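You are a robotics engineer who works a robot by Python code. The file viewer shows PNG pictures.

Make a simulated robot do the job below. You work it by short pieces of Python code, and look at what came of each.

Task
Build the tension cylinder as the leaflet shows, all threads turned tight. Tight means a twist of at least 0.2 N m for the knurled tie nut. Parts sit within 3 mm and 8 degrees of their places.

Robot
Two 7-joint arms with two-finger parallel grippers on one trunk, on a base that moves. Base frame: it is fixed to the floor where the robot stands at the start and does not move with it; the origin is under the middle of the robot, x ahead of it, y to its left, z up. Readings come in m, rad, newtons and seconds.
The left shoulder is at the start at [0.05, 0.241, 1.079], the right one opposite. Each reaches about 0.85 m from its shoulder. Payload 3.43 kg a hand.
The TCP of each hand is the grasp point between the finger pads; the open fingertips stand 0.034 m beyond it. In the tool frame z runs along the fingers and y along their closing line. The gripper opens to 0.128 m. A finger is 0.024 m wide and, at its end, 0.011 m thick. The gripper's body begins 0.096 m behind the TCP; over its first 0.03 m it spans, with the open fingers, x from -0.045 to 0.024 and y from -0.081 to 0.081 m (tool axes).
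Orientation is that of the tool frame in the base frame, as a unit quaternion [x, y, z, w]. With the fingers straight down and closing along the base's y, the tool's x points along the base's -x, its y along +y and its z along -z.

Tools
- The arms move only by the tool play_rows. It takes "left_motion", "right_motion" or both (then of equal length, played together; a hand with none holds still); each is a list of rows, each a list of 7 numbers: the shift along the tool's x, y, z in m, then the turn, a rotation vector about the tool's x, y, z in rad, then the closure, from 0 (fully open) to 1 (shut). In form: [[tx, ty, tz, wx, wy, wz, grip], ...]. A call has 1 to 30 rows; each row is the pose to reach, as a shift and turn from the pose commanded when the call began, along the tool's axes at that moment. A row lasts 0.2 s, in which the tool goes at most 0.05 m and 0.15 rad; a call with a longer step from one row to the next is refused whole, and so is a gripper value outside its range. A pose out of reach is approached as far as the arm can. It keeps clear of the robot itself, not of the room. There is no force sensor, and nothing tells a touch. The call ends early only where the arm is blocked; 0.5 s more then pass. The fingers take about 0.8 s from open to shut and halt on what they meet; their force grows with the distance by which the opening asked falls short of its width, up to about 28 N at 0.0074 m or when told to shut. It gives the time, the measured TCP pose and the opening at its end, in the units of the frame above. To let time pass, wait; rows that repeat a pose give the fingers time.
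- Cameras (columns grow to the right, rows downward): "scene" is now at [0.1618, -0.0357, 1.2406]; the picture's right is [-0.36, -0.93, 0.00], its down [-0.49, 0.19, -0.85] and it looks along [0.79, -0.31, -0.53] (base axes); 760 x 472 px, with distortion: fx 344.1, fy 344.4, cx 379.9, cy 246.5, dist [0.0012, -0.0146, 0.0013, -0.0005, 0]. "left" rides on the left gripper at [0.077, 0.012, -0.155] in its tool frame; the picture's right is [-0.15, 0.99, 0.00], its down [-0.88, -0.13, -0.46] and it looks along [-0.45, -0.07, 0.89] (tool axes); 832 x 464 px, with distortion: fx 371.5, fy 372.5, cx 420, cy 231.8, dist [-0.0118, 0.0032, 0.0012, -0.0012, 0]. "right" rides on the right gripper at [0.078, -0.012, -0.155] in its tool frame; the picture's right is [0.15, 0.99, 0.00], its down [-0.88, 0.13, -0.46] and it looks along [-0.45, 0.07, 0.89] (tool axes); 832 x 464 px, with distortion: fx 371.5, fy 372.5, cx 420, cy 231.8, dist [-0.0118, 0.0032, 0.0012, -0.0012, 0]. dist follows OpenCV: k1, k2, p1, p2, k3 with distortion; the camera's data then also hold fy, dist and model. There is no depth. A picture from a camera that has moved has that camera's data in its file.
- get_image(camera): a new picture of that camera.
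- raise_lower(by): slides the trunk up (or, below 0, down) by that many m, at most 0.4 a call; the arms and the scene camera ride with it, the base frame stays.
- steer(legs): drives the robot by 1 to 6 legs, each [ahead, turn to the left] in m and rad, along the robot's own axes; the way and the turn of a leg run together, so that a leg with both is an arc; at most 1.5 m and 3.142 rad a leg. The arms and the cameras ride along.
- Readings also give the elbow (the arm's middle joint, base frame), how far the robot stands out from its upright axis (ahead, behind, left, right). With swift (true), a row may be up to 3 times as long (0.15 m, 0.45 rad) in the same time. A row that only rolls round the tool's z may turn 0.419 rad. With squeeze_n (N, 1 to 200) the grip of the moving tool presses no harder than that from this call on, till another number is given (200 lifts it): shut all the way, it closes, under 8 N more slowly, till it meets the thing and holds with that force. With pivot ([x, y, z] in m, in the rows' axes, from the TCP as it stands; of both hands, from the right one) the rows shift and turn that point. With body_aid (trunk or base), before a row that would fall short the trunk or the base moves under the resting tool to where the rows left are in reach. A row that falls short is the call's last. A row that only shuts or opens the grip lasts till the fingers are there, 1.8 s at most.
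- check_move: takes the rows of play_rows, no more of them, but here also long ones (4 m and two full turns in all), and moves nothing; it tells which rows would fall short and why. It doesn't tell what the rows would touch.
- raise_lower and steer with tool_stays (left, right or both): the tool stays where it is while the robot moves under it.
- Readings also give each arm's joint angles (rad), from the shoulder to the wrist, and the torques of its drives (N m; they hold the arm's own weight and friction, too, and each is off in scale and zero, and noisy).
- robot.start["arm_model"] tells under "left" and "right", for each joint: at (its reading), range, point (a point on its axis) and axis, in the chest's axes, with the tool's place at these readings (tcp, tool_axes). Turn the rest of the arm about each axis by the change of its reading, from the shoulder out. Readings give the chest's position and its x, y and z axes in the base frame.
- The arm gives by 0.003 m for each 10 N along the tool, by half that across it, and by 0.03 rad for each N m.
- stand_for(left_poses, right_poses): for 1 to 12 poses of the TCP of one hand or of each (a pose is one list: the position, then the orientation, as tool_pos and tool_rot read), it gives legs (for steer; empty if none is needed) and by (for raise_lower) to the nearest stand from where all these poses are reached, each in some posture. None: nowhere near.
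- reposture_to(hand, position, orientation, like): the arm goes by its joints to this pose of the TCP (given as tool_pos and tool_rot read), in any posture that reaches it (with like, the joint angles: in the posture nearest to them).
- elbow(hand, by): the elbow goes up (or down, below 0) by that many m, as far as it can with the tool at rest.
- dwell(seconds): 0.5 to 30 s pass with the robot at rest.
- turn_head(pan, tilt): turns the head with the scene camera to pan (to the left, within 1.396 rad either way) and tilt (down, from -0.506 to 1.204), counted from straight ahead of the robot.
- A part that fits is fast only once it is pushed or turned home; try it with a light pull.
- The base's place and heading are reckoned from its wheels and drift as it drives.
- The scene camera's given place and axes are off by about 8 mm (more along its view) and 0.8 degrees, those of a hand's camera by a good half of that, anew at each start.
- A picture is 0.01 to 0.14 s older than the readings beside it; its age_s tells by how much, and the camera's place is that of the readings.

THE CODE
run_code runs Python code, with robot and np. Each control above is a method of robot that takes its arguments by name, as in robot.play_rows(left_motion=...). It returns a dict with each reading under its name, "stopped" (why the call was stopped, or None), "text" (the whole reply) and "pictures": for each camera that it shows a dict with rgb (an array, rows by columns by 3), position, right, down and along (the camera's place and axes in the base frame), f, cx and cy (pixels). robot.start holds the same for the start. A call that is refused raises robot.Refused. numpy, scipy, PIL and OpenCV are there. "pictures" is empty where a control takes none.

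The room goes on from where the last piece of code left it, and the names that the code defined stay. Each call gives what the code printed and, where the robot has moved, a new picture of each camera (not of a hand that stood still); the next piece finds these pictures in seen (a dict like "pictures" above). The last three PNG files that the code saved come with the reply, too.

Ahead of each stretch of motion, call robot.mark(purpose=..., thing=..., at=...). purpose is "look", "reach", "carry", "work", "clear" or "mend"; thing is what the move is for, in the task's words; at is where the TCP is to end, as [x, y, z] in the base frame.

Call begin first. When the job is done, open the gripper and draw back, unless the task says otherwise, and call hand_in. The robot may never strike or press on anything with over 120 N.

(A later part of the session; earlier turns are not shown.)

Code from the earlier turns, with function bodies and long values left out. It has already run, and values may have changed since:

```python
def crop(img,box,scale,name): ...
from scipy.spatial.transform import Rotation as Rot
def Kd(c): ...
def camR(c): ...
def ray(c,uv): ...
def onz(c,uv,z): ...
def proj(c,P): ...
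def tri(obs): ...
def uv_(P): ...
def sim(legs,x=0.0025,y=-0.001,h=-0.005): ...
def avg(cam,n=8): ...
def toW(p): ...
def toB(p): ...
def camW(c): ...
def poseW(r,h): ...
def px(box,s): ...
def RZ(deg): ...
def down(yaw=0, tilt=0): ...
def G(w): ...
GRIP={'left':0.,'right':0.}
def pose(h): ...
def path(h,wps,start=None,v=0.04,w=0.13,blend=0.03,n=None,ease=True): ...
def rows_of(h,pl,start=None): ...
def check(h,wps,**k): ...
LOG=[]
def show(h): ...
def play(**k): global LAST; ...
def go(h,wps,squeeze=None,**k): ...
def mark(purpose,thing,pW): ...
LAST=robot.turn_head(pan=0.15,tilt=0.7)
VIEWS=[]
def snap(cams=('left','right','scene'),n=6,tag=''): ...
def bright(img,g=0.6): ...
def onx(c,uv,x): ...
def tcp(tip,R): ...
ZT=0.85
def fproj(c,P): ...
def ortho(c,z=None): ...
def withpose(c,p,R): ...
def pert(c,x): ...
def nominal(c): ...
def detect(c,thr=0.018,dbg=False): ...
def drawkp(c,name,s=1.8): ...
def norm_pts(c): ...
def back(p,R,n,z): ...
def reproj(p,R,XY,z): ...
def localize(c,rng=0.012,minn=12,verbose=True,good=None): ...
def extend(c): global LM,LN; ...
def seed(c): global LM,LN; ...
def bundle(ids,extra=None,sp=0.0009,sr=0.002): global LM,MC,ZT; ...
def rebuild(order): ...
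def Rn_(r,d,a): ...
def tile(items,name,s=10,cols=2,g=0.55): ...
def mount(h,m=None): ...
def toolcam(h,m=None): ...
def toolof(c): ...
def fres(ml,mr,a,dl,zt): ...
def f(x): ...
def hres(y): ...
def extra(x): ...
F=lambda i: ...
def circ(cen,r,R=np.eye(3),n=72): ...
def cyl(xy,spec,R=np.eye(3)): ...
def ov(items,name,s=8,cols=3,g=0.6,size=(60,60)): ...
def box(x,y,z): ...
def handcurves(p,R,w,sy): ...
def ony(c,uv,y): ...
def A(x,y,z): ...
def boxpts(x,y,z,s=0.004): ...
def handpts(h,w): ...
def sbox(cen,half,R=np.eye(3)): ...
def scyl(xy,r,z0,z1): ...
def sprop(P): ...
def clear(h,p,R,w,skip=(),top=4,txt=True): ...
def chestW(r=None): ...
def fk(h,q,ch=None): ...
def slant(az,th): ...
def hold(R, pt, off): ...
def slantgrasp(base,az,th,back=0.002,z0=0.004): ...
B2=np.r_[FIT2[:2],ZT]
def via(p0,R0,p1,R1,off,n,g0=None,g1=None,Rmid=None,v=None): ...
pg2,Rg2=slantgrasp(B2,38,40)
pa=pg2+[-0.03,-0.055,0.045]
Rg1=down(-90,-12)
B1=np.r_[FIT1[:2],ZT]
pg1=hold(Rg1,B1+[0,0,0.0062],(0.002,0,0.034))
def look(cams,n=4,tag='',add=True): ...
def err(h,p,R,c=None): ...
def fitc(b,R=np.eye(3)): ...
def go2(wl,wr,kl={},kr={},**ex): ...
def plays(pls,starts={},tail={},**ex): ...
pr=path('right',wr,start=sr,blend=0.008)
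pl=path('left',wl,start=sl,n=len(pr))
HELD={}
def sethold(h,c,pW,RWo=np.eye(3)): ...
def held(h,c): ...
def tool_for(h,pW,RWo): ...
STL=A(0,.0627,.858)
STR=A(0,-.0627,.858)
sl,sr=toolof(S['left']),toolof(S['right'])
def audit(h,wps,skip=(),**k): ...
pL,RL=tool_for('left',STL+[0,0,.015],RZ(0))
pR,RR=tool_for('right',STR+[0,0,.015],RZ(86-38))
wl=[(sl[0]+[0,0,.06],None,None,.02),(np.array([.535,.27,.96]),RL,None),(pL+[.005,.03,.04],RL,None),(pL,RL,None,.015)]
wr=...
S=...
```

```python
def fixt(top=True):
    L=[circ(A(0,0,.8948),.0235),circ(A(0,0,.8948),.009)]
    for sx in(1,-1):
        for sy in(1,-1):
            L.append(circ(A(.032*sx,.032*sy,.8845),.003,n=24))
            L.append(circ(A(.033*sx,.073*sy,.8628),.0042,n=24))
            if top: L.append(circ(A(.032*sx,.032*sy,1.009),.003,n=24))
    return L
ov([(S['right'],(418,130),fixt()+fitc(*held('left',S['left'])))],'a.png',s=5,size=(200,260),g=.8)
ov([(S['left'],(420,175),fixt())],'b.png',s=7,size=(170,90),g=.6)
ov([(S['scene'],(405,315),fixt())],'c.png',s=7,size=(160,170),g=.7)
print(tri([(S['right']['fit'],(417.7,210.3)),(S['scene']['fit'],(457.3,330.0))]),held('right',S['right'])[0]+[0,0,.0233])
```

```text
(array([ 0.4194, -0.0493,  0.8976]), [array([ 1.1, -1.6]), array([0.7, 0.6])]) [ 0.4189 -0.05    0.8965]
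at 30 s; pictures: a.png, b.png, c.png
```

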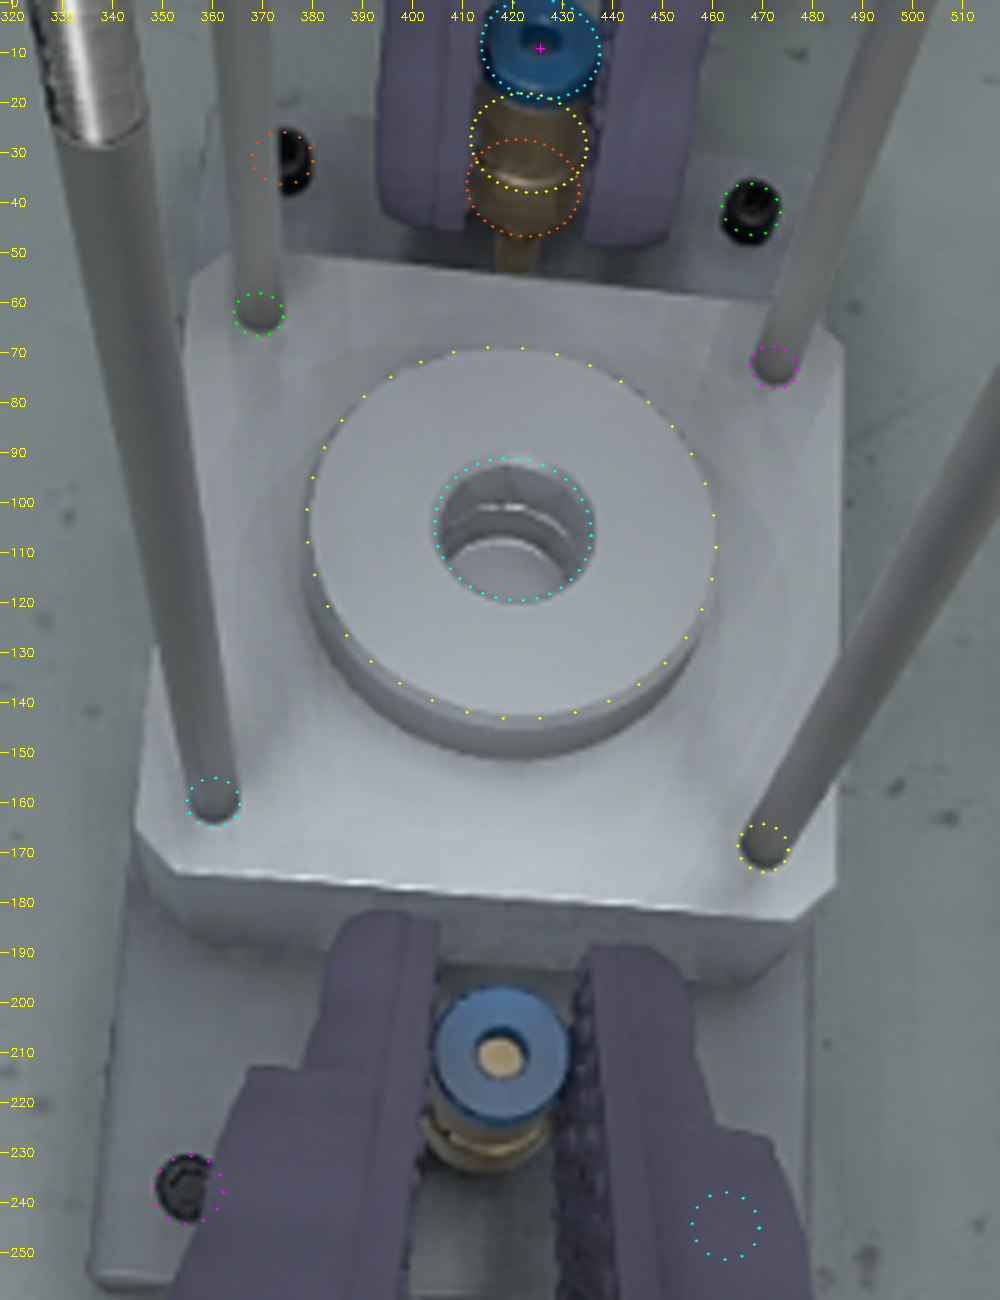

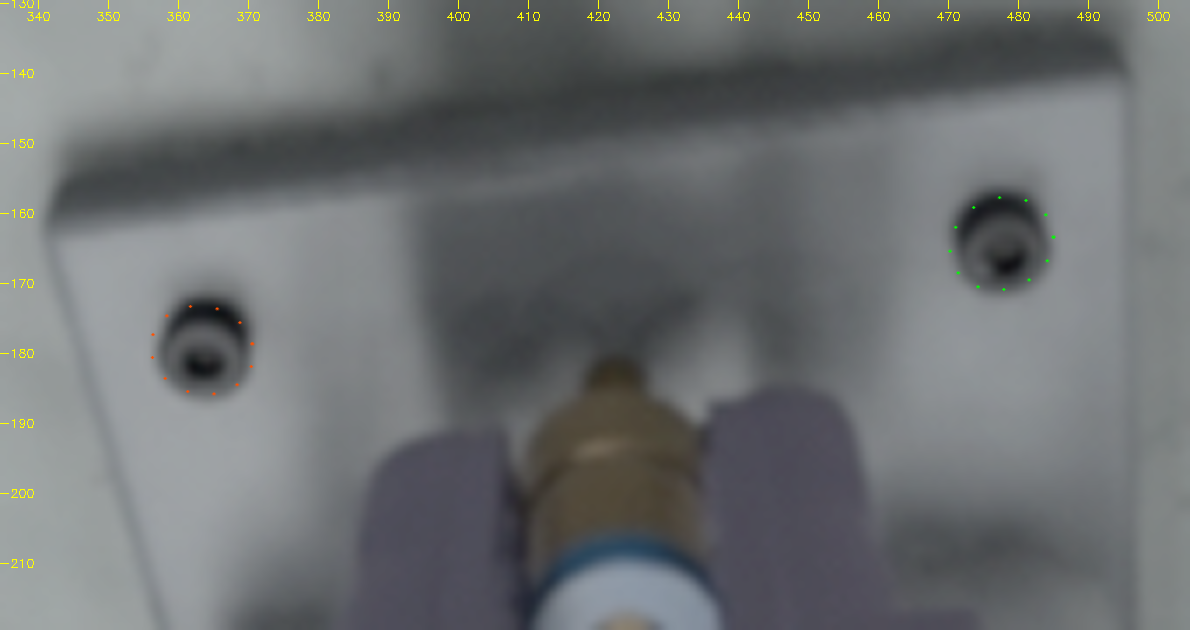

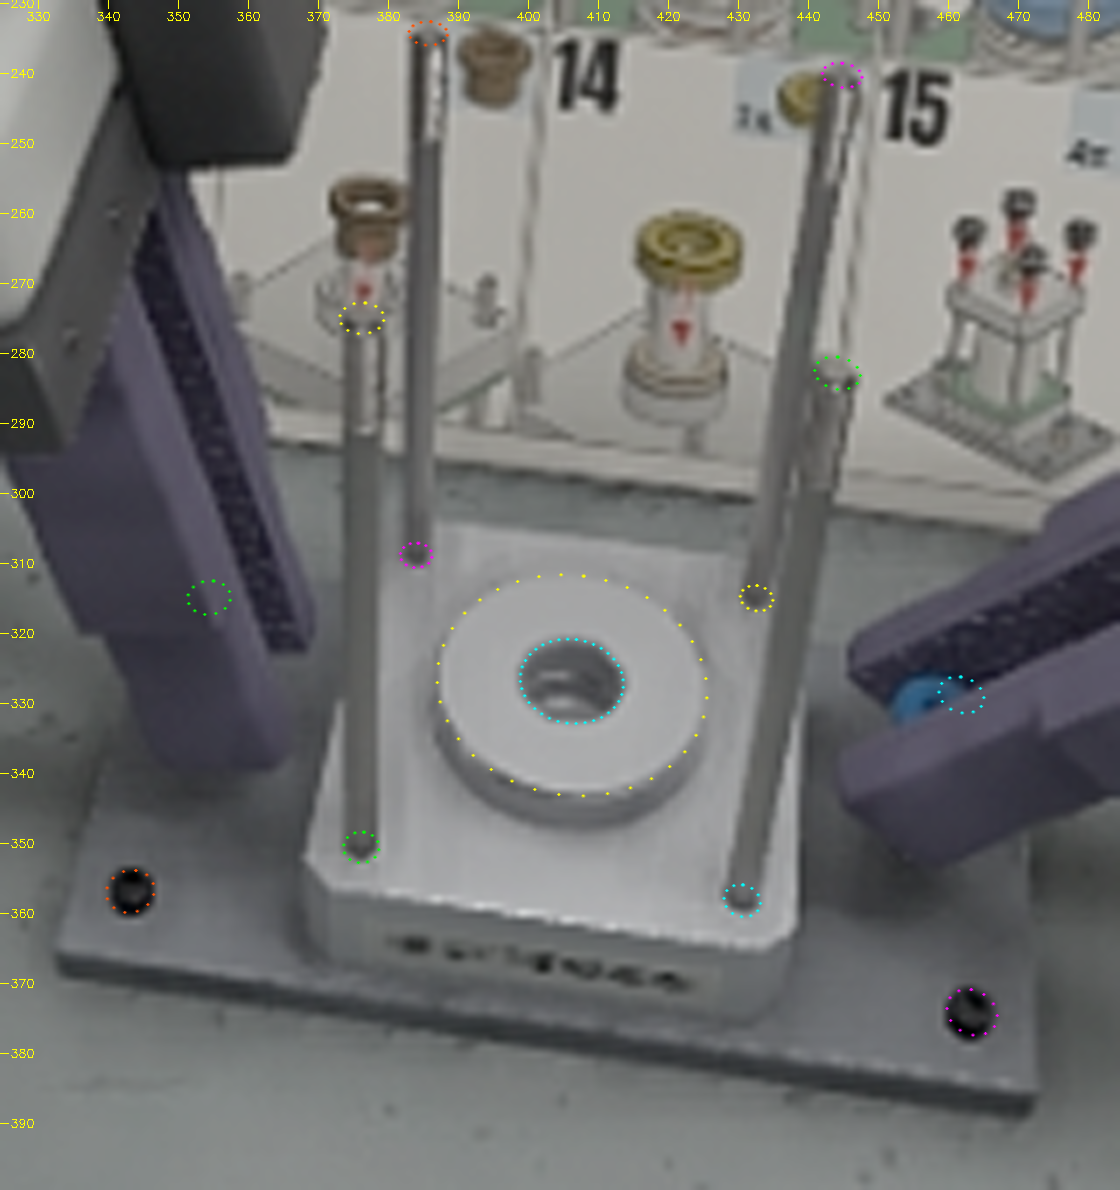

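```python
def nudge(D,n=3,grip={},tail={},rot={},**ex):
    """pure relative move in W axes from the commanded pose"""
    k={}
    for h,d in D.items():
        R=pose(h)[1];d=np.array(d,float);d=d[None] if d.ndim==1 else d
        pts=np.vstack([np.zeros(3),d]);ns=[n]*len(d) if np.isscalar(n) else n;rr=[];g=grip.get(h,GRIP[h]);rv=R.T@np.array(rot.get(h,[0,0,0]),float)
        for i,m in enumerate(ns):
            for t in np.arange(1,m+1)/m: rr.append(list(map(float,np.r_[R.T@(pts[i]+(pts[i+1]-pts[i])*t),rv*(t if i==0 else 1),g])))
        for g in tail.get(h,[]): rr.append(rr[-1][:6]+[g])
        k[h+'_motion']=rr
    return play(**k,**ex)
D={h:T+[0,0,.0105]-held(h,S[h])[0] for h,T in(('left',STL),('right',STR))};print(D)
mark('carry','the two fittings',pose('left')[0]+D['left'])
r=nudge(D,2)
S=look(('left','right'))
for h,T in(('left',STL),('right',STR)):
    b,Rb=held(h,S[h]);print(h,'fitting minus stud',(b-T)*1e3,'axis',Rb[:,2])
```

```text
{'left': array([-0.    , -0.0005, -0.0052]), 'right': array([-0.0017,  0.0001, -0.0047])}
left W [0.4177 0.0802 0.9078] ypr [-90.02 -12.21   0.31] w 0.0142 q [1.866, 0.627, -1.759, 1.897, 1.861, -1.281, -0.344] tau [12.05, 0.9, 6.42, -1.28, -0.03, 0.32, -0.02] stopped None chest 1.087
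right W [ 0.4163 -0.0629  0.9032] ypr [-94.32  39.86  -0.31] w 0.0151 q [1.468, 0.909, -1.45, 2.019, -1.311, 0.998, -0.473] tau [10.06, 1.0, 7.92, 1.4, 0.11, -0.66, 0.05] stopped None chest 1.087
{'left': 17, 'right': 18}
view 17 left n 105 / 121 rms px 0.31 dpos mm [0.1 0.6 0.8] drot mrad [-0.1  1.5 -0.6]
  tool by camera [0.4182 0.0795 0.9077] minus reading [ 0.5 -0.7 -0.1] [ 0.7  4.  -0.4]
view 18 right n 90 / 93 rms px 0.16 dpos mm [ 0.4 -1.   0.7] drot mrad [ 1.6 -0.9 -0.2]
  tool by camera [ 0.4165 -0.0655  0.9054] minus reading [ 0.2 -2.6  2.2] [-1.3 -1.1  0.7]
left fitting minus stud [ 0.6426  0.235  10.1427] axis [-0.0022  0.0053  1.    ]
right fitting minus stud [ 0.1765 -0.3632 10.1742] axis [0.0012 0.004  1.    ]
at 31 s; pictures: scene, right, left
```

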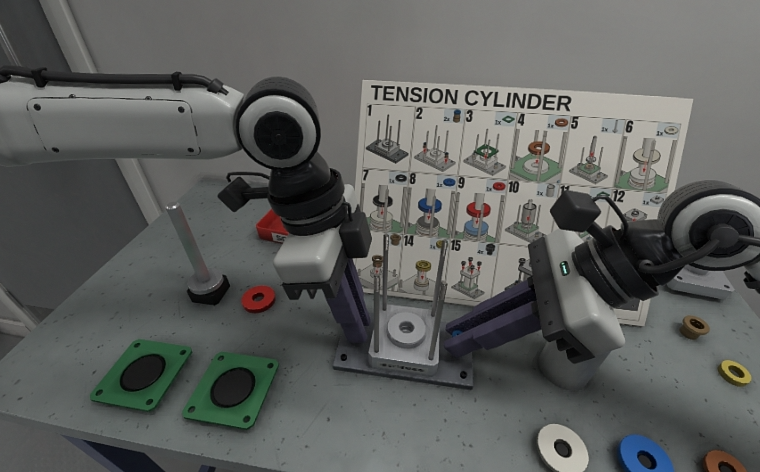

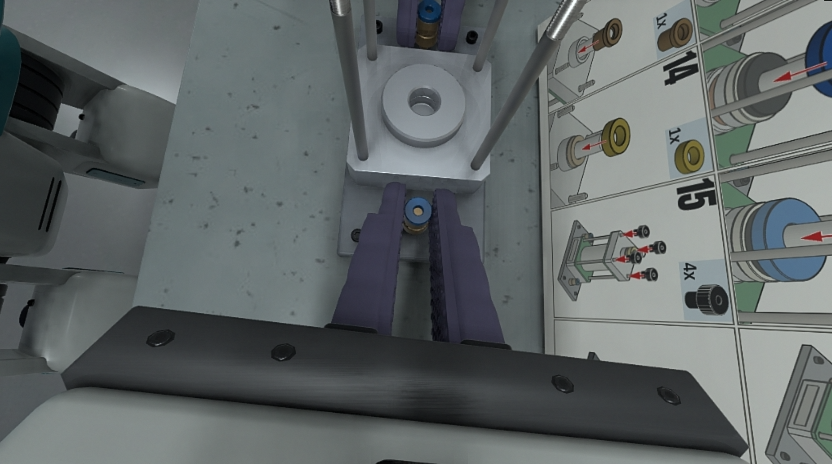

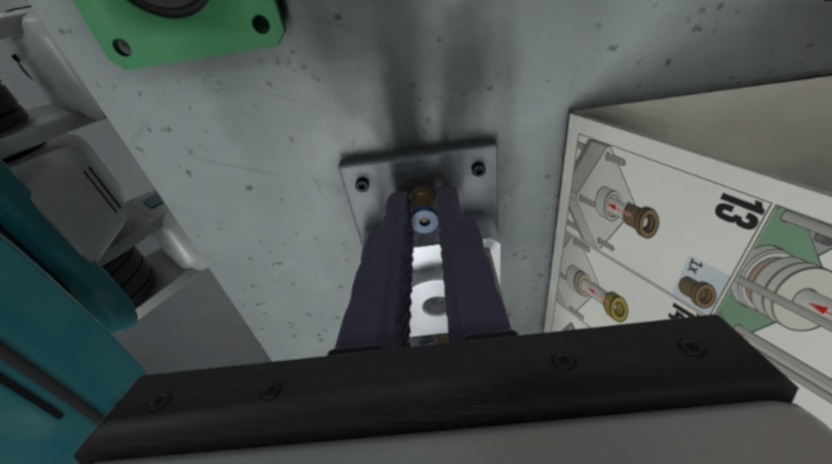

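```python
D={}
for h,T in(('left',STL),('right',STR)):
    d=T-held(h,S[h])[0];D[h]=[[d[0],d[1],-0.0005],[d[0],d[1],d[2]-0.002]]
mark('work','the two fittings',pose('left')[0]+D['left'][-1])
r=nudge(D,[1,5])
S=look(('left','right','scene'))
for h,T in(('left',STL),('right',STR)):
    b,Rb=held(h,S[h]);print(h,'fitting minus stud',(b-T)*1e3,'axis',Rb[:,2])
ov([(S[h],held(h,S[h])[0]+[0,0,.01],fitc(*held(h,S[h]))) for h in('left','right')]+[(S['right'],STL+[0,0,.012],fitc(STL))],'a.png',s=8,size=(60,60))
```

```text
left W [0.4167 0.0798 0.8989] ypr [-90.07 -12.14   0.21] w 0.0142 q [1.848, 0.625, -1.768, 1.902, 1.84, -1.267, -0.34] tau [8.87, 0.44, 3.96, -0.87, -0.05, 0.21, -0.05] stopped None chest 1.0871
right W [ 0.4163 -0.0638  0.8965] ypr [-94.18  40.18  -0.09] w 0.0151 q [1.447, 0.909, -1.459, 2.019, -1.328, 0.979, -0.482] tau [7.3, -0.04, 5.03, 1.34, -0.21, 0.19, 0.0] stopped None chest 1.0871
{'left': 19, 'right': 20, 'scene': 21}
view 19 left n 102 / 115 rms px 0.36 dpos mm [ 0.6  0.2 -0.2] drot mrad [ 2.   3.4 -0.3]
  tool by camera [0.4178 0.0791 0.8994] minus reading [ 1.  -0.7  0.5] [1.1 0.3 0.4]
view 20 right n 89 / 93 rms px 0.20 dpos mm [ 0.7 -1.3 -0.1] drot mrad [-0.5 -0.4 -0.5]
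  tool by camera [ 0.4162 -0.0652  0.8971] minus reading [-0.1 -1.4  0.6] [-3.1 -1.   0.2]
view 21 scene n 225 / 251 rms px 0.12 dpos mm [ 0.5 -0.2  0. ] drot mrad [-0.2  0.2  0.3]
left fitting minus stud [ 0.347 -0.082  1.852] axis [-0.0043  0.0038  1.    ]
right fitting minus stud [0.0363 0.0081 1.8647] axis [-0.002   0.0004  1.    ]
at 32 s; pictures: scene, right, left, a.png
```

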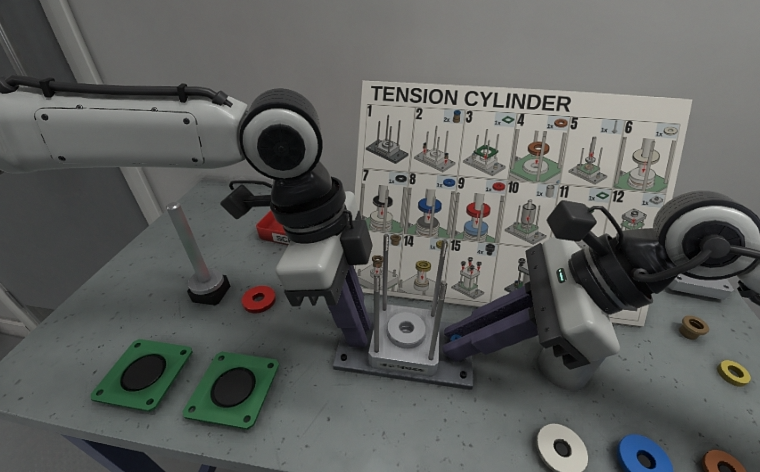

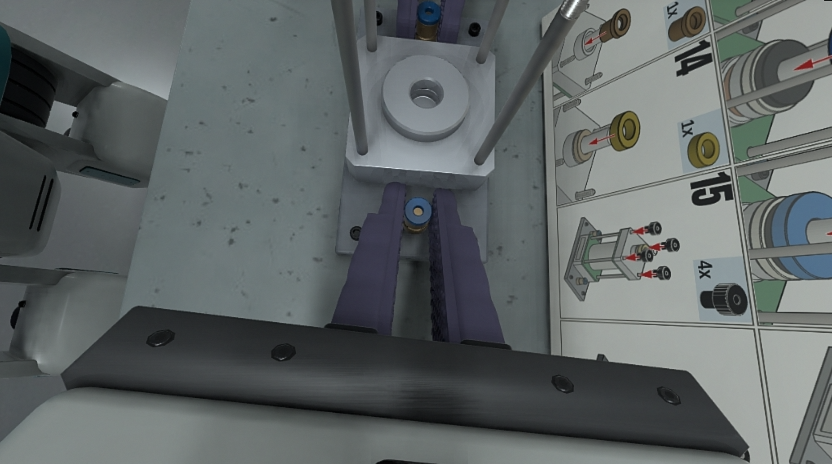

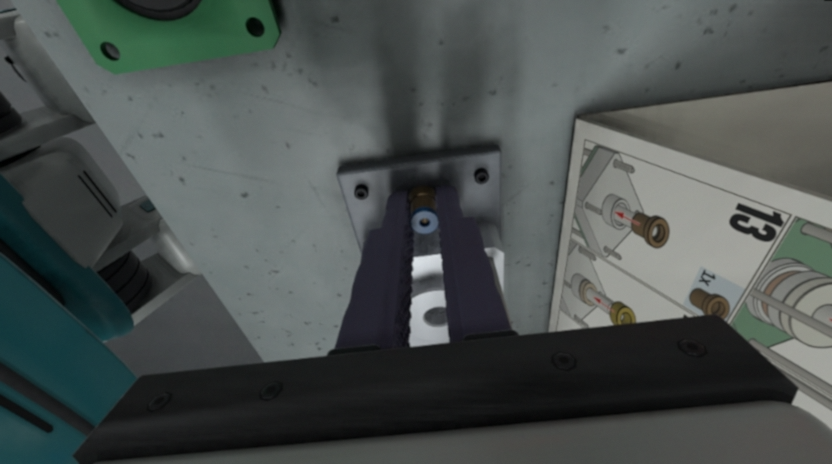

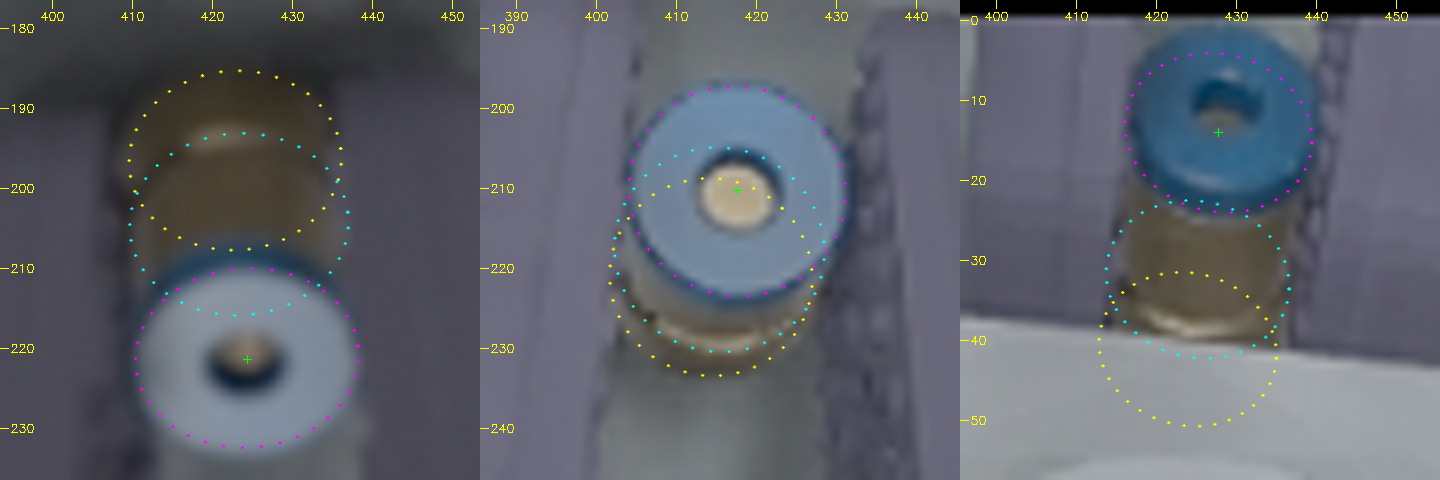

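```python
def wrench(h,r0,r1):
    q=r1[h+'_joint angles'];p,R,pts=fk(h,q,chestW(r1));J=[]
    for i in range(7):
        dq=np.array(q,float);dq[i]+=1e-5;p2,R2,_=fk(h,dq,chestW(r1));J.append(np.r_[((p2+.03*R2[:,2])-(p+.03*R[:,2]))/1e-5,Rot.from_matrix(R2@R.T).as_rotvec()/1e-5])
    J=np.array(J);dt=np.array(r1[h+'_joint torques'])-r0[h+'_joint torques'];w=1/np.array([.3,.3,.2,.2,.08,.08,.04])
    A_=np.vstack([J*w[:,None],np.diag([0,0,0,1/.1,1/.1,1/.3])]);return np.linalg.lstsq(A_,np.r_[dt*w,np.zeros(6)],rcond=None)[0]
REF=LOG[-2]
print([wrench(h,REF,LAST).round(2) for h in('left','right')])
r=nudge({'left':[0,0,-.0035],'right':[0,0,-.0035]},3)
S=look(('left','right'))
for h,T in(('left',STL),('right',STR)):
    b,Rb=held(h,S[h]);print(h,'fitting minus stud',(b-T)*1e3,'axis',Rb[:,2],wrench(h,REF,LAST).round(2))
ov([(S[h],held(h,S[h])[0]+[0,0,.01],fitc(*held(h,S[h]))) for h in('left','right')]+[(S['right'],STL+[0,0,.012],fitc(STL))],'a.png',s=8,size=(60,60))
```

```text
[array([ 0.31, -1.08, -8.1 , -0.05,  0.05, -0.03]), array([ 0.38,  2.24, -7.72, -0.03,  0.04,  0.1 ])]
left W [0.4167 0.0799 0.8989] ypr [-90.03 -12.27   0.41] w 0.0142 q [1.845, 0.627, -1.766, 1.901, 1.838, -1.267, -0.342] tau [6.98, 0.09, 2.39, -0.51, -0.14, 0.24, -0.08] stopped None chest 1.0864
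right W [ 0.4162 -0.064   0.8965] ypr [-94.09  40.31   0.  ] w 0.0151 q [1.443, 0.911, -1.457, 2.019, -1.328, 0.976, -0.487] tau [5.47, 0.29, 3.34, 1.14, -0.65, 0.56, -0.1] stopped None chest 1.0864
{'left': 22, 'right': 23}
view 22 left n 112 / 121 rms px 0.38 dpos mm [0.7 0.1 0.7] drot mrad [-0.1  2.6 -1.1]
  tool by camera [0.4178 0.0792 0.8994] minus reading [ 1.1 -0.7  0.5] [ 0.9  2.5 -1.1]
view 23 right n 94 / 95 rms px 0.21 dpos mm [ 0.5 -0.8 -1. ] drot mrad [-2.  -2.1 -1. ]
  tool by camera [ 0.4161 -0.0653  0.897 ] minus reading [-0.1 -1.3  0.5] [-2.1 -1.3 -0.4]
left fitting minus stud [ 0.4046 -0.1068  1.865 ] axis [-0.0054  0.0062  1.    ] [  0.71  -2.11 -13.46  -0.07   0.05  -0.06]
right fitting minus stud [0.061  0.0381 1.8385] axis [-0.0036 -0.0027  1.    ] [  1.39   3.1  -12.61   0.03   0.     0.19]
at 33 s; pictures: scene, a.png
```

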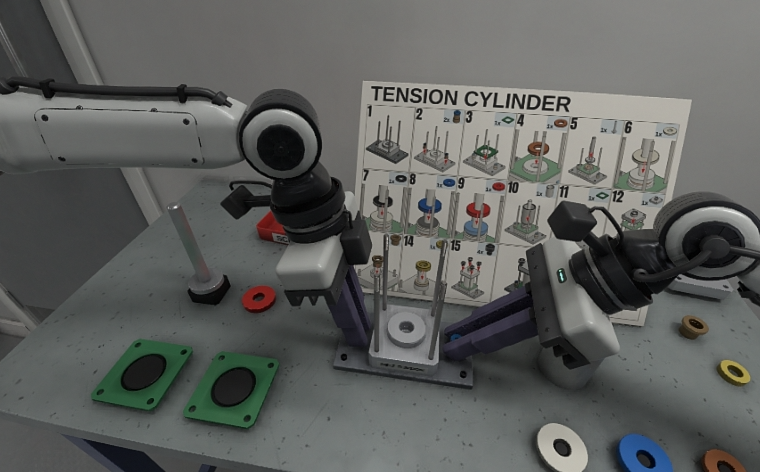

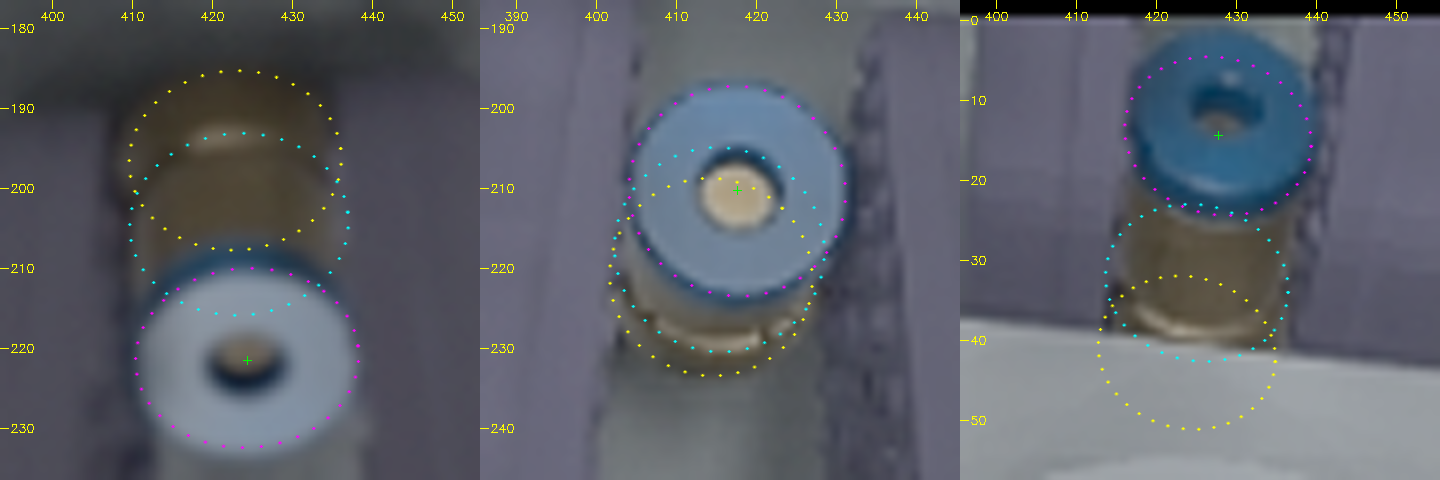

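```python
def platec(z): return [np.array([A(x,y,z) for x,y in[(-.0438,-.0842),(-.0438,.0842),(.0438,.0842),(.0438,-.0842),(-.0438,-.0842)]])]
cur=platec(.8501)+platec(.858)+platec(.860)
ov([(VIEWS[14],A(-.044,.084,.856),cur),(VIEWS[14],A(.044,.084,.856),cur),(VIEWS[15],A(-.044,-.084,.856),cur),(VIEWS[2],A(-.044,.084,.856),cur),(VIEWS[2],A(-.044,-.084,.856),cur),(VIEWS[1],A(-.044,-.084,.856),cur)],'a.png',s=14,size=(34,34),g=.5)
ov([(VIEWS[14],A(-.044,.084,.856),[]),(VIEWS[14],A(.044,.084,.856),[]),(VIEWS[15],A(-.044,-.084,.856),[]),(VIEWS[2],A(-.044,.084,.856),[]),(VIEWS[2],A(-.044,-.084,.856),[]),(VIEWS[1],A(-.044,-.084,.856),[])],'b.png',s=14,size=(34,34),g=.5)
```

```text
at 33 s; pictures: a.png, b.png
```

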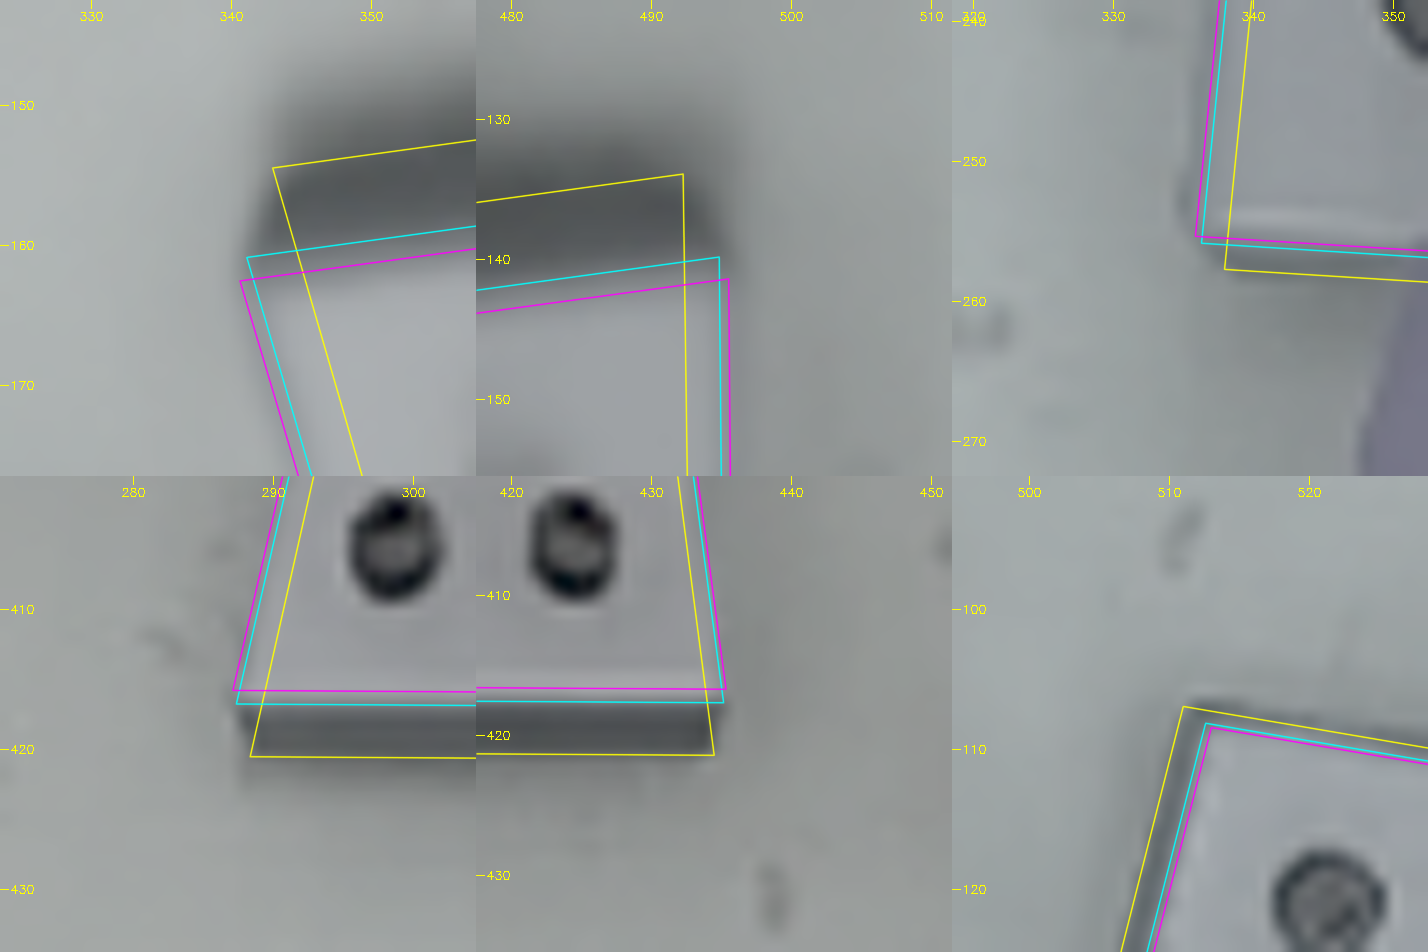

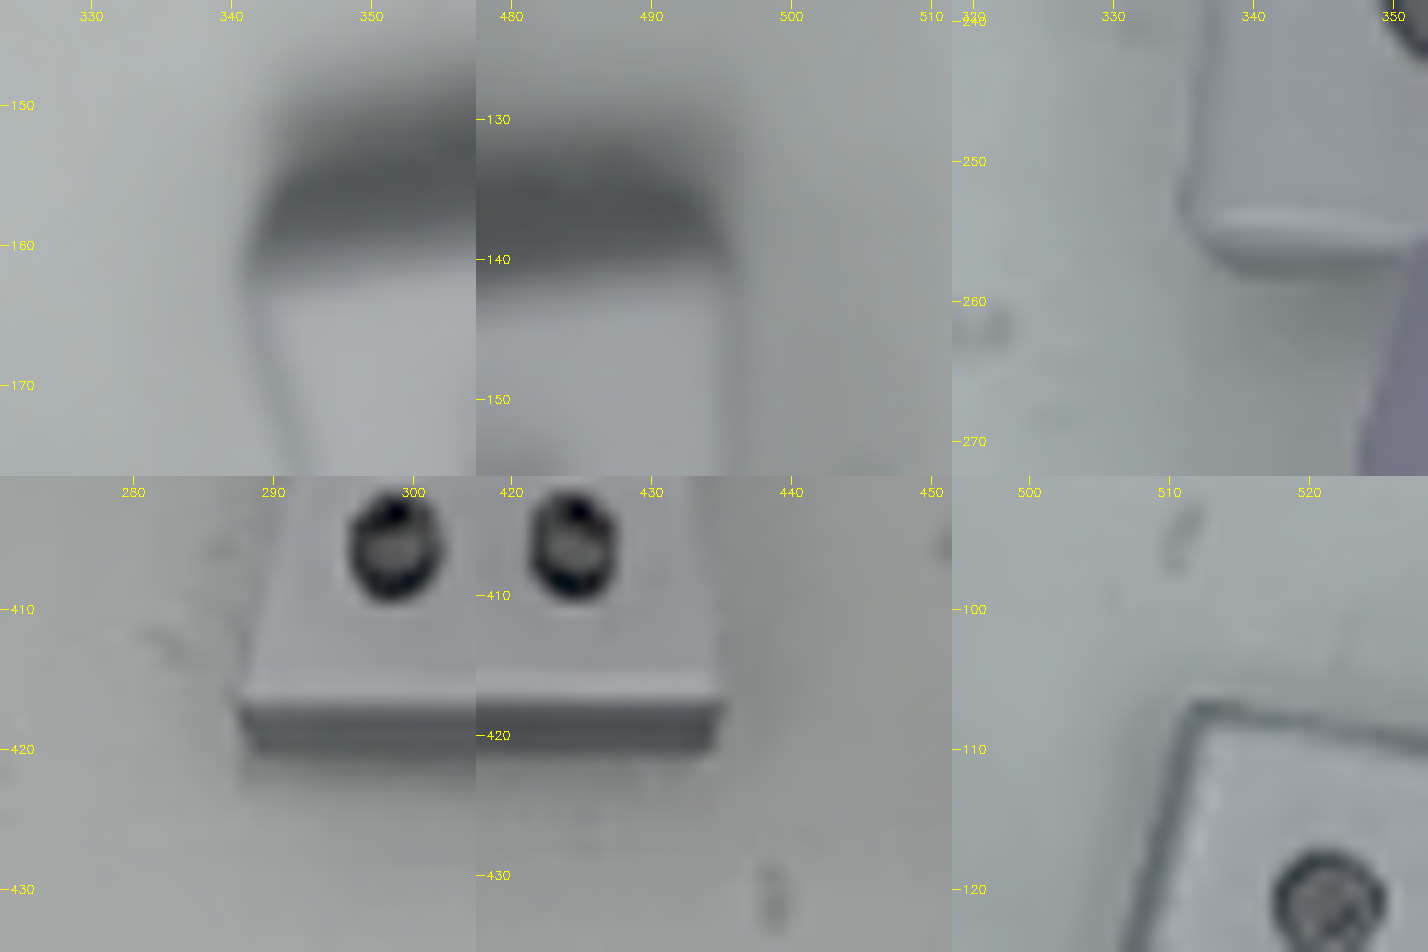

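```python
r=nudge({'left':[0,0,-.005],'right':[0,0,-.005]},3)
S=look(('left','right'),add=False)
for h,T in(('left',STL),('right',STR)):
    b,Rb=held(h,S[h]);print(h,'fitting minus stud',(b-T)*1e3,'axis',Rb[:,2],wrench(h,REF,LAST).round(2))
ov([(S[h],held(h,S[h])[0]+[0,0,.01],fitc(*held(h,S[h]))) for h in('left','right')]+[(S['right'],STL+[0,0,.012],fitc(STL))],'a.png',s=8,size=(60,60))
D={h:[0,0,(held(h,S[h])[0][2]-.858)+.0105+.0025] for h in('left','right')};print(D)
r=nudge(D,4)
S=look(('left','right'),add=False)
for h,T in(('left',STL),('right',STR)):
    b,Rb=held(h,S[h]);print(h,'fitting minus stud',(b-T)*1e3,'axis',Rb[:,2],wrench(h,REF,LAST).round(2))
ov([(S[h],held(h,S[h])[0]+[0,0,.01],fitc(*held(h,S[h]))) for h in('left','right')]+[(S['right'],STL+[0,0,.012],fitc(STL))],'b.png',s=8,size=(60,60))
```

```text
left W [0.4173 0.0796 0.8958] ypr [-89.95 -12.37   0.6 ] w 0.0143 q [1.84, 0.627, -1.768, 1.904, 1.827, -1.26, -0.337] tau [5.09, -0.32, 0.42, 0.57, -0.04, -0.09, -0.01] stopped None chest 1.0863
right W [ 0.4155 -0.0635  0.8935] ypr [-94.04  40.5    0.13] w 0.0152 q [1.433, 0.915, -1.457, 2.018, -1.33, 0.965, -0.494] tau [4.17, -0.35, 0.91, 0.43, -1.09, 1.32, -0.1] stopped None chest 1.0863
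{'left': 24, 'right': 25}
view 24 left n 96 / 106 rms px 0.33 dpos mm [1.6 0.  0.3] drot mrad [-0.5  0.9 -1.2]
  tool by camera [0.4176 0.0789 0.8966] minus reading [ 0.3 -0.6  0.8] [ 1.8  1.4 -1.4]
view 25 right n 89 / 91 rms px 0.19 dpos mm [ 2.3 -1.9 -0.1] drot mrad [-1.4  0.3 -1.8]
  tool by camera [ 0.416  -0.0653  0.8944] minus reading [ 0.5 -1.8  0.9] [ 1.6 -0.7  0.1]
left fitting minus stud [ 0.3665 -0.4311 -0.9837] axis [-0.0098  0.0071  0.9999] [ -0.51  -2.33 -18.77  -0.04  -0.04   0.02]
right fitting minus stud [-0.0579  0.3421 -0.6916] axis [-0.005  -0.0096  0.9999] [  2.49   4.1  -18.47  -0.03   0.08   0.25]
{'left': [0, 0, np.float64(0.012016342120074065)], 'right': [0, 0, np.float64(0.01230839958726836)]}
left W [0.4175 0.0795 0.8959] ypr [-89.98 -12.29  -0.01] w 0.0142 q [1.84, 0.627, -1.763, 1.904, 1.834, -1.269, -0.339] tau [13.51, 0.92, 7.79, -2.22, 0.09, 0.25, 0.0] stopped None chest 1.0864
right W [ 0.4167 -0.0631  0.8952] ypr [-94.2   39.83  -0.43] w 0.0151 q [1.449, 0.908, -1.454, 2.019, -1.33, 0.988, -0.475] tau [10.58, -0.03, 8.04, 0.97, 0.22, -0.59, 0.03] stopped None chest 1.0864
{'left': 26, 'right': 27}
view 26 left n 107 / 115 rms px 0.37 dpos mm [0.  0.2 0.7] drot mrad [0.  1.7 0.1]
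  tool by camera [0.4178 0.0789 0.8966] minus reading [ 0.2 -0.6  0.7] [ 1.6 -1.3 -0.3]
view 27 right n 88 / 93 rms px 0.18 dpos mm [ 1.  -1.4  1. ] drot mrad [ 0.6 -1.2 -1.4]
  tool by camera [ 0.4164 -0.0649  0.8966] minus reading [-0.3 -1.7  1.4] [-1.3 -2.2 -2.8]
left fitting minus stud [ 0.2294 -0.4067 -0.9676] axis [-0.002   0.0059  1.    ] [0.21 0.91 4.66 0.03 0.11 0.01]
right fitting minus stud [0.0704 0.2202 1.3222] axis [0.0019 0.0045 1.    ] [ 0.43  0.4   0.35 -0.08  0.12  0.12]
at 35 s; pictures: scene, a.png, b.png
```

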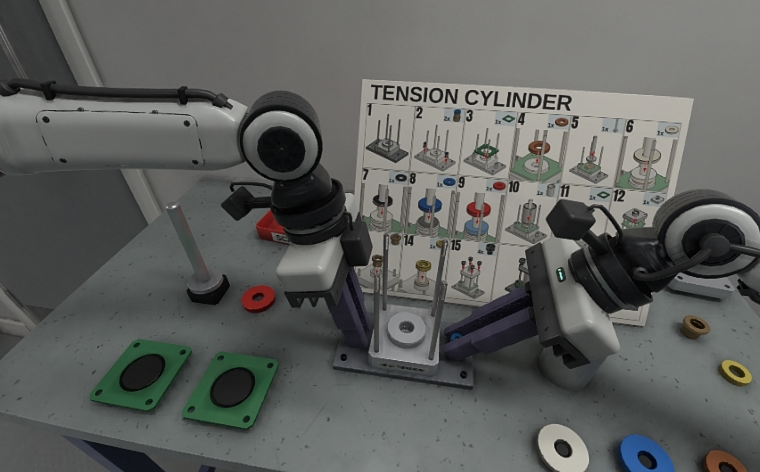

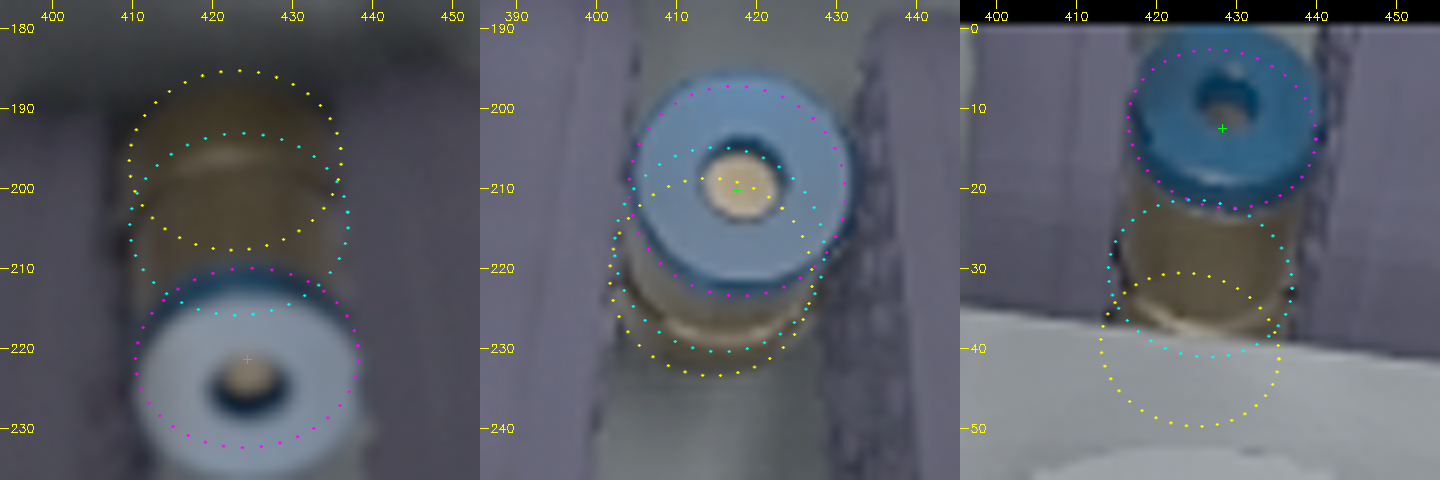

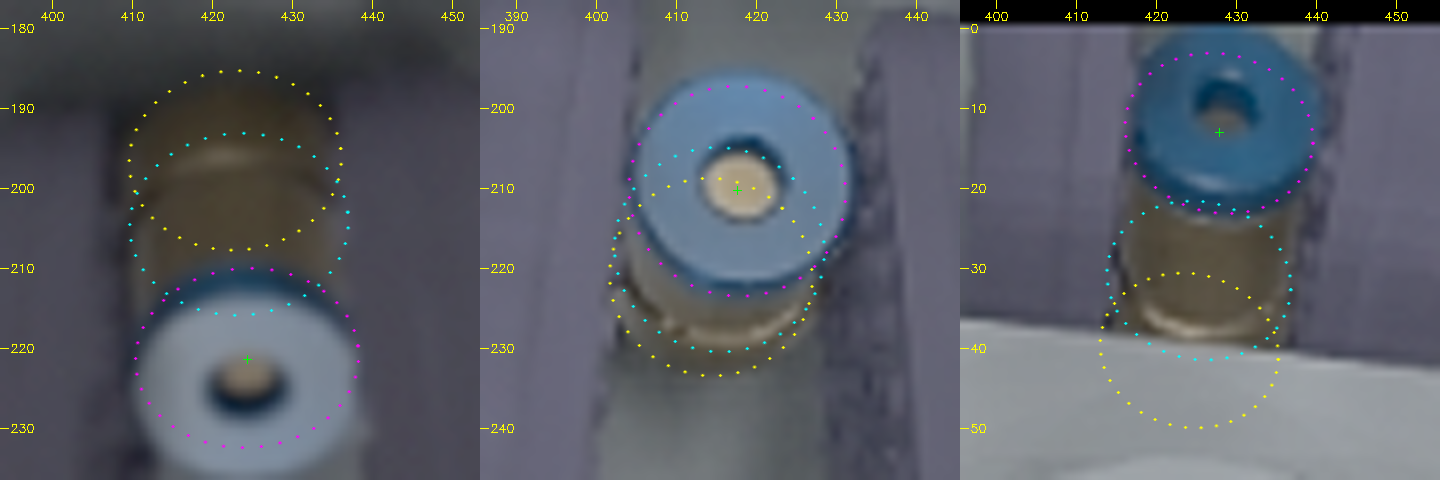

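```python
z0=toolof(S['right'])[0][2]
mark('mend','second fitting',pose('right')[0]+[0,0,-.002])
r=nudge({'left':[0,0,-.0027],'right':[0,0,-.0088]},4)
S=look(('right',),add=False);z1=toolof(S['right'])[0][2];print('dz',(z1-z0)*1e3,wrench('right',REF,LAST).round(2),wrench('left',REF,LAST).round(2))
ov([(S['right'],held('right',S['right'])[0]+[0,0,.01],fitc(*held('right',S['right'])))],'a.png',s=8,size=(60,60))
r=nudge({'right':[0,0,.0088+(z1-z0)+.0013]},3)
S=look(('right',),add=False);z2=toolof(S['right'])[0][2];print('dz',(z2-z1)*1e3,wrench('right',REF,LAST).round(2))
```

```text
left W [0.4175 0.0796 0.8959] ypr [-90.01 -12.41   0.19] w 0.0142 q [1.836, 0.628, -1.763, 1.904, 1.831, -1.265, -0.339] tau [11.71, 1.75, 6.14, -1.43, -0.13, -0.16, -0.02] stopped None chest 1.0877
right W [ 0.4168 -0.064   0.8925] ypr [-94.07  40.4    0.07] w 0.0151 q [1.435, 0.913, -1.456, 2.021, -1.335, 0.97, -0.485] tau [6.5, 1.1, 3.56, 0.89, -0.5, 0.96, -0.05] stopped None chest 1.0877
{'right': 28}
view 28 right n 89 / 93 rms px 0.18 dpos mm [ 0.6 -1.   1.2] drot mrad [-2.3  0.5  0.8]
  tool by camera [ 0.4165 -0.0648  0.8944] minus reading [-0.4 -0.9  1.9] [-2.4 -0.3 -0.4]
dz -2.192732980170753 [  0.25  -0.16 -10.22   0.02   0.06   0.16] [-0.13  2.05  0.21 -0.03  0.02 -0.  ]
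right W [ 0.4159 -0.0635  0.8959] ypr [-94.15  40.02  -0.3 ] w 0.0151 q [1.442, 0.908, -1.452, 2.019, -1.332, 0.984, -0.478] tau [11.06, 0.97, 8.19, 1.6, 0.22, -0.74, -0.11] stopped None chest 1.0874
{'right': 29}
view 29 right n 88 / 90 rms px 0.18 dpos mm [ 1.1 -1.   0.7] drot mrad [-1.1 -0.1 -1.1]
  tool by camera [ 0.4165 -0.0648  0.8963] minus reading [ 0.6 -1.3  0.4] [-1.7 -2.1 -2. ]
dz 1.8596898565566011 [-0.19 -0.53  1.51  0.   -0.01  0.19]
at 37 s; pictures: scene, a.png
```

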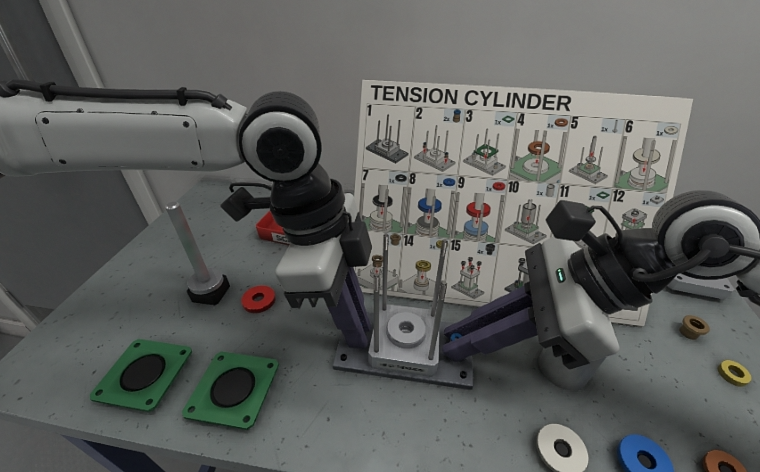

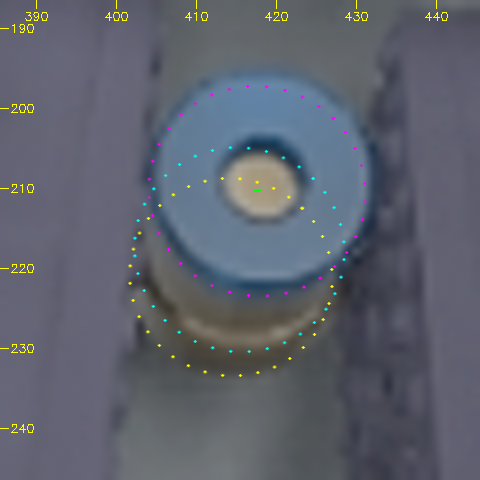

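```python
S0=look(('left',),add=False);z0=toolof(S0['left'])[0][2]
mark('work','first fitting',pose('left')[0])
r=nudge({'left':[0,0,.0052],'right':[0,0,-.003]},3)
S=look(('left','right'),add=False);print('dz left',(toolof(S['left'])[0][2]-z0)*1e3,wrench('left',REF,LAST).round(2),wrench('right',REF,LAST).round(2))
ov([(S0['left'],(424,210),[]),(S['left'],(424,210),[]),(S['right'],STL+[0,0,.012],fitc(STL+[0,0,.002]))],'a.png',s=8,size=(60,60))
```

```text
{'left': 30}
view 30 left n 100 / 115 rms px 0.32 dpos mm [1.4 1.3 0.4] drot mrad [-1.5  0.6  0.4]
  tool by camera [0.4177 0.079  0.8966] minus reading [ 0.2 -0.6  0.7] [ 2.7 -0.1 -0.2]
left W [0.4158 0.079  0.9008] ypr [-90.01 -12.41   0.19] w 0.0142 q [1.845, 0.63, -1.754, 1.902, 1.843, -1.278, -0.339] tau [12.0, 1.99, 6.26, -1.65, -0.06, -0.03, -0.05] stopped None chest 1.0876
right W [ 0.4144 -0.0648  0.8948] ypr [-94.04  40.24  -0.14] w 0.0151 q [1.435, 0.913, -1.452, 2.023, -1.333, 0.977, -0.483] tau [9.49, 1.45, 7.45, 0.88, -0.07, -0.29, -0.01] stopped None chest 1.0876
{'left': 31, 'right': 32}
view 31 left n 100 / 114 rms px 0.36 dpos mm [ 0.5  0.9 -0.5] drot mrad [0.9 1.4 0.5]
  tool by camera [0.4176 0.0794 0.9021] minus reading [1.8 0.4 1.3] [2.5 1.8 0.2]
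view 32 right n 89 / 90 rms px 0.20 dpos mm [ 0.4 -0.5 -0.2] drot mrad [-1.8  0.3 -0.7]
  tool by camera [ 0.4158 -0.0654  0.8945] minus reading [ 1.4 -0.6 -0.3] [-3.  -1.7 -1.3]
dz left 5.577437512295225 [ 0.11  1.97  0.73 -0.09  0.07 -0.03] [ 0.47 -1.26 -1.15  0.02  0.05  0.11]
at 38 s; pictures: scene, left, a.png
```

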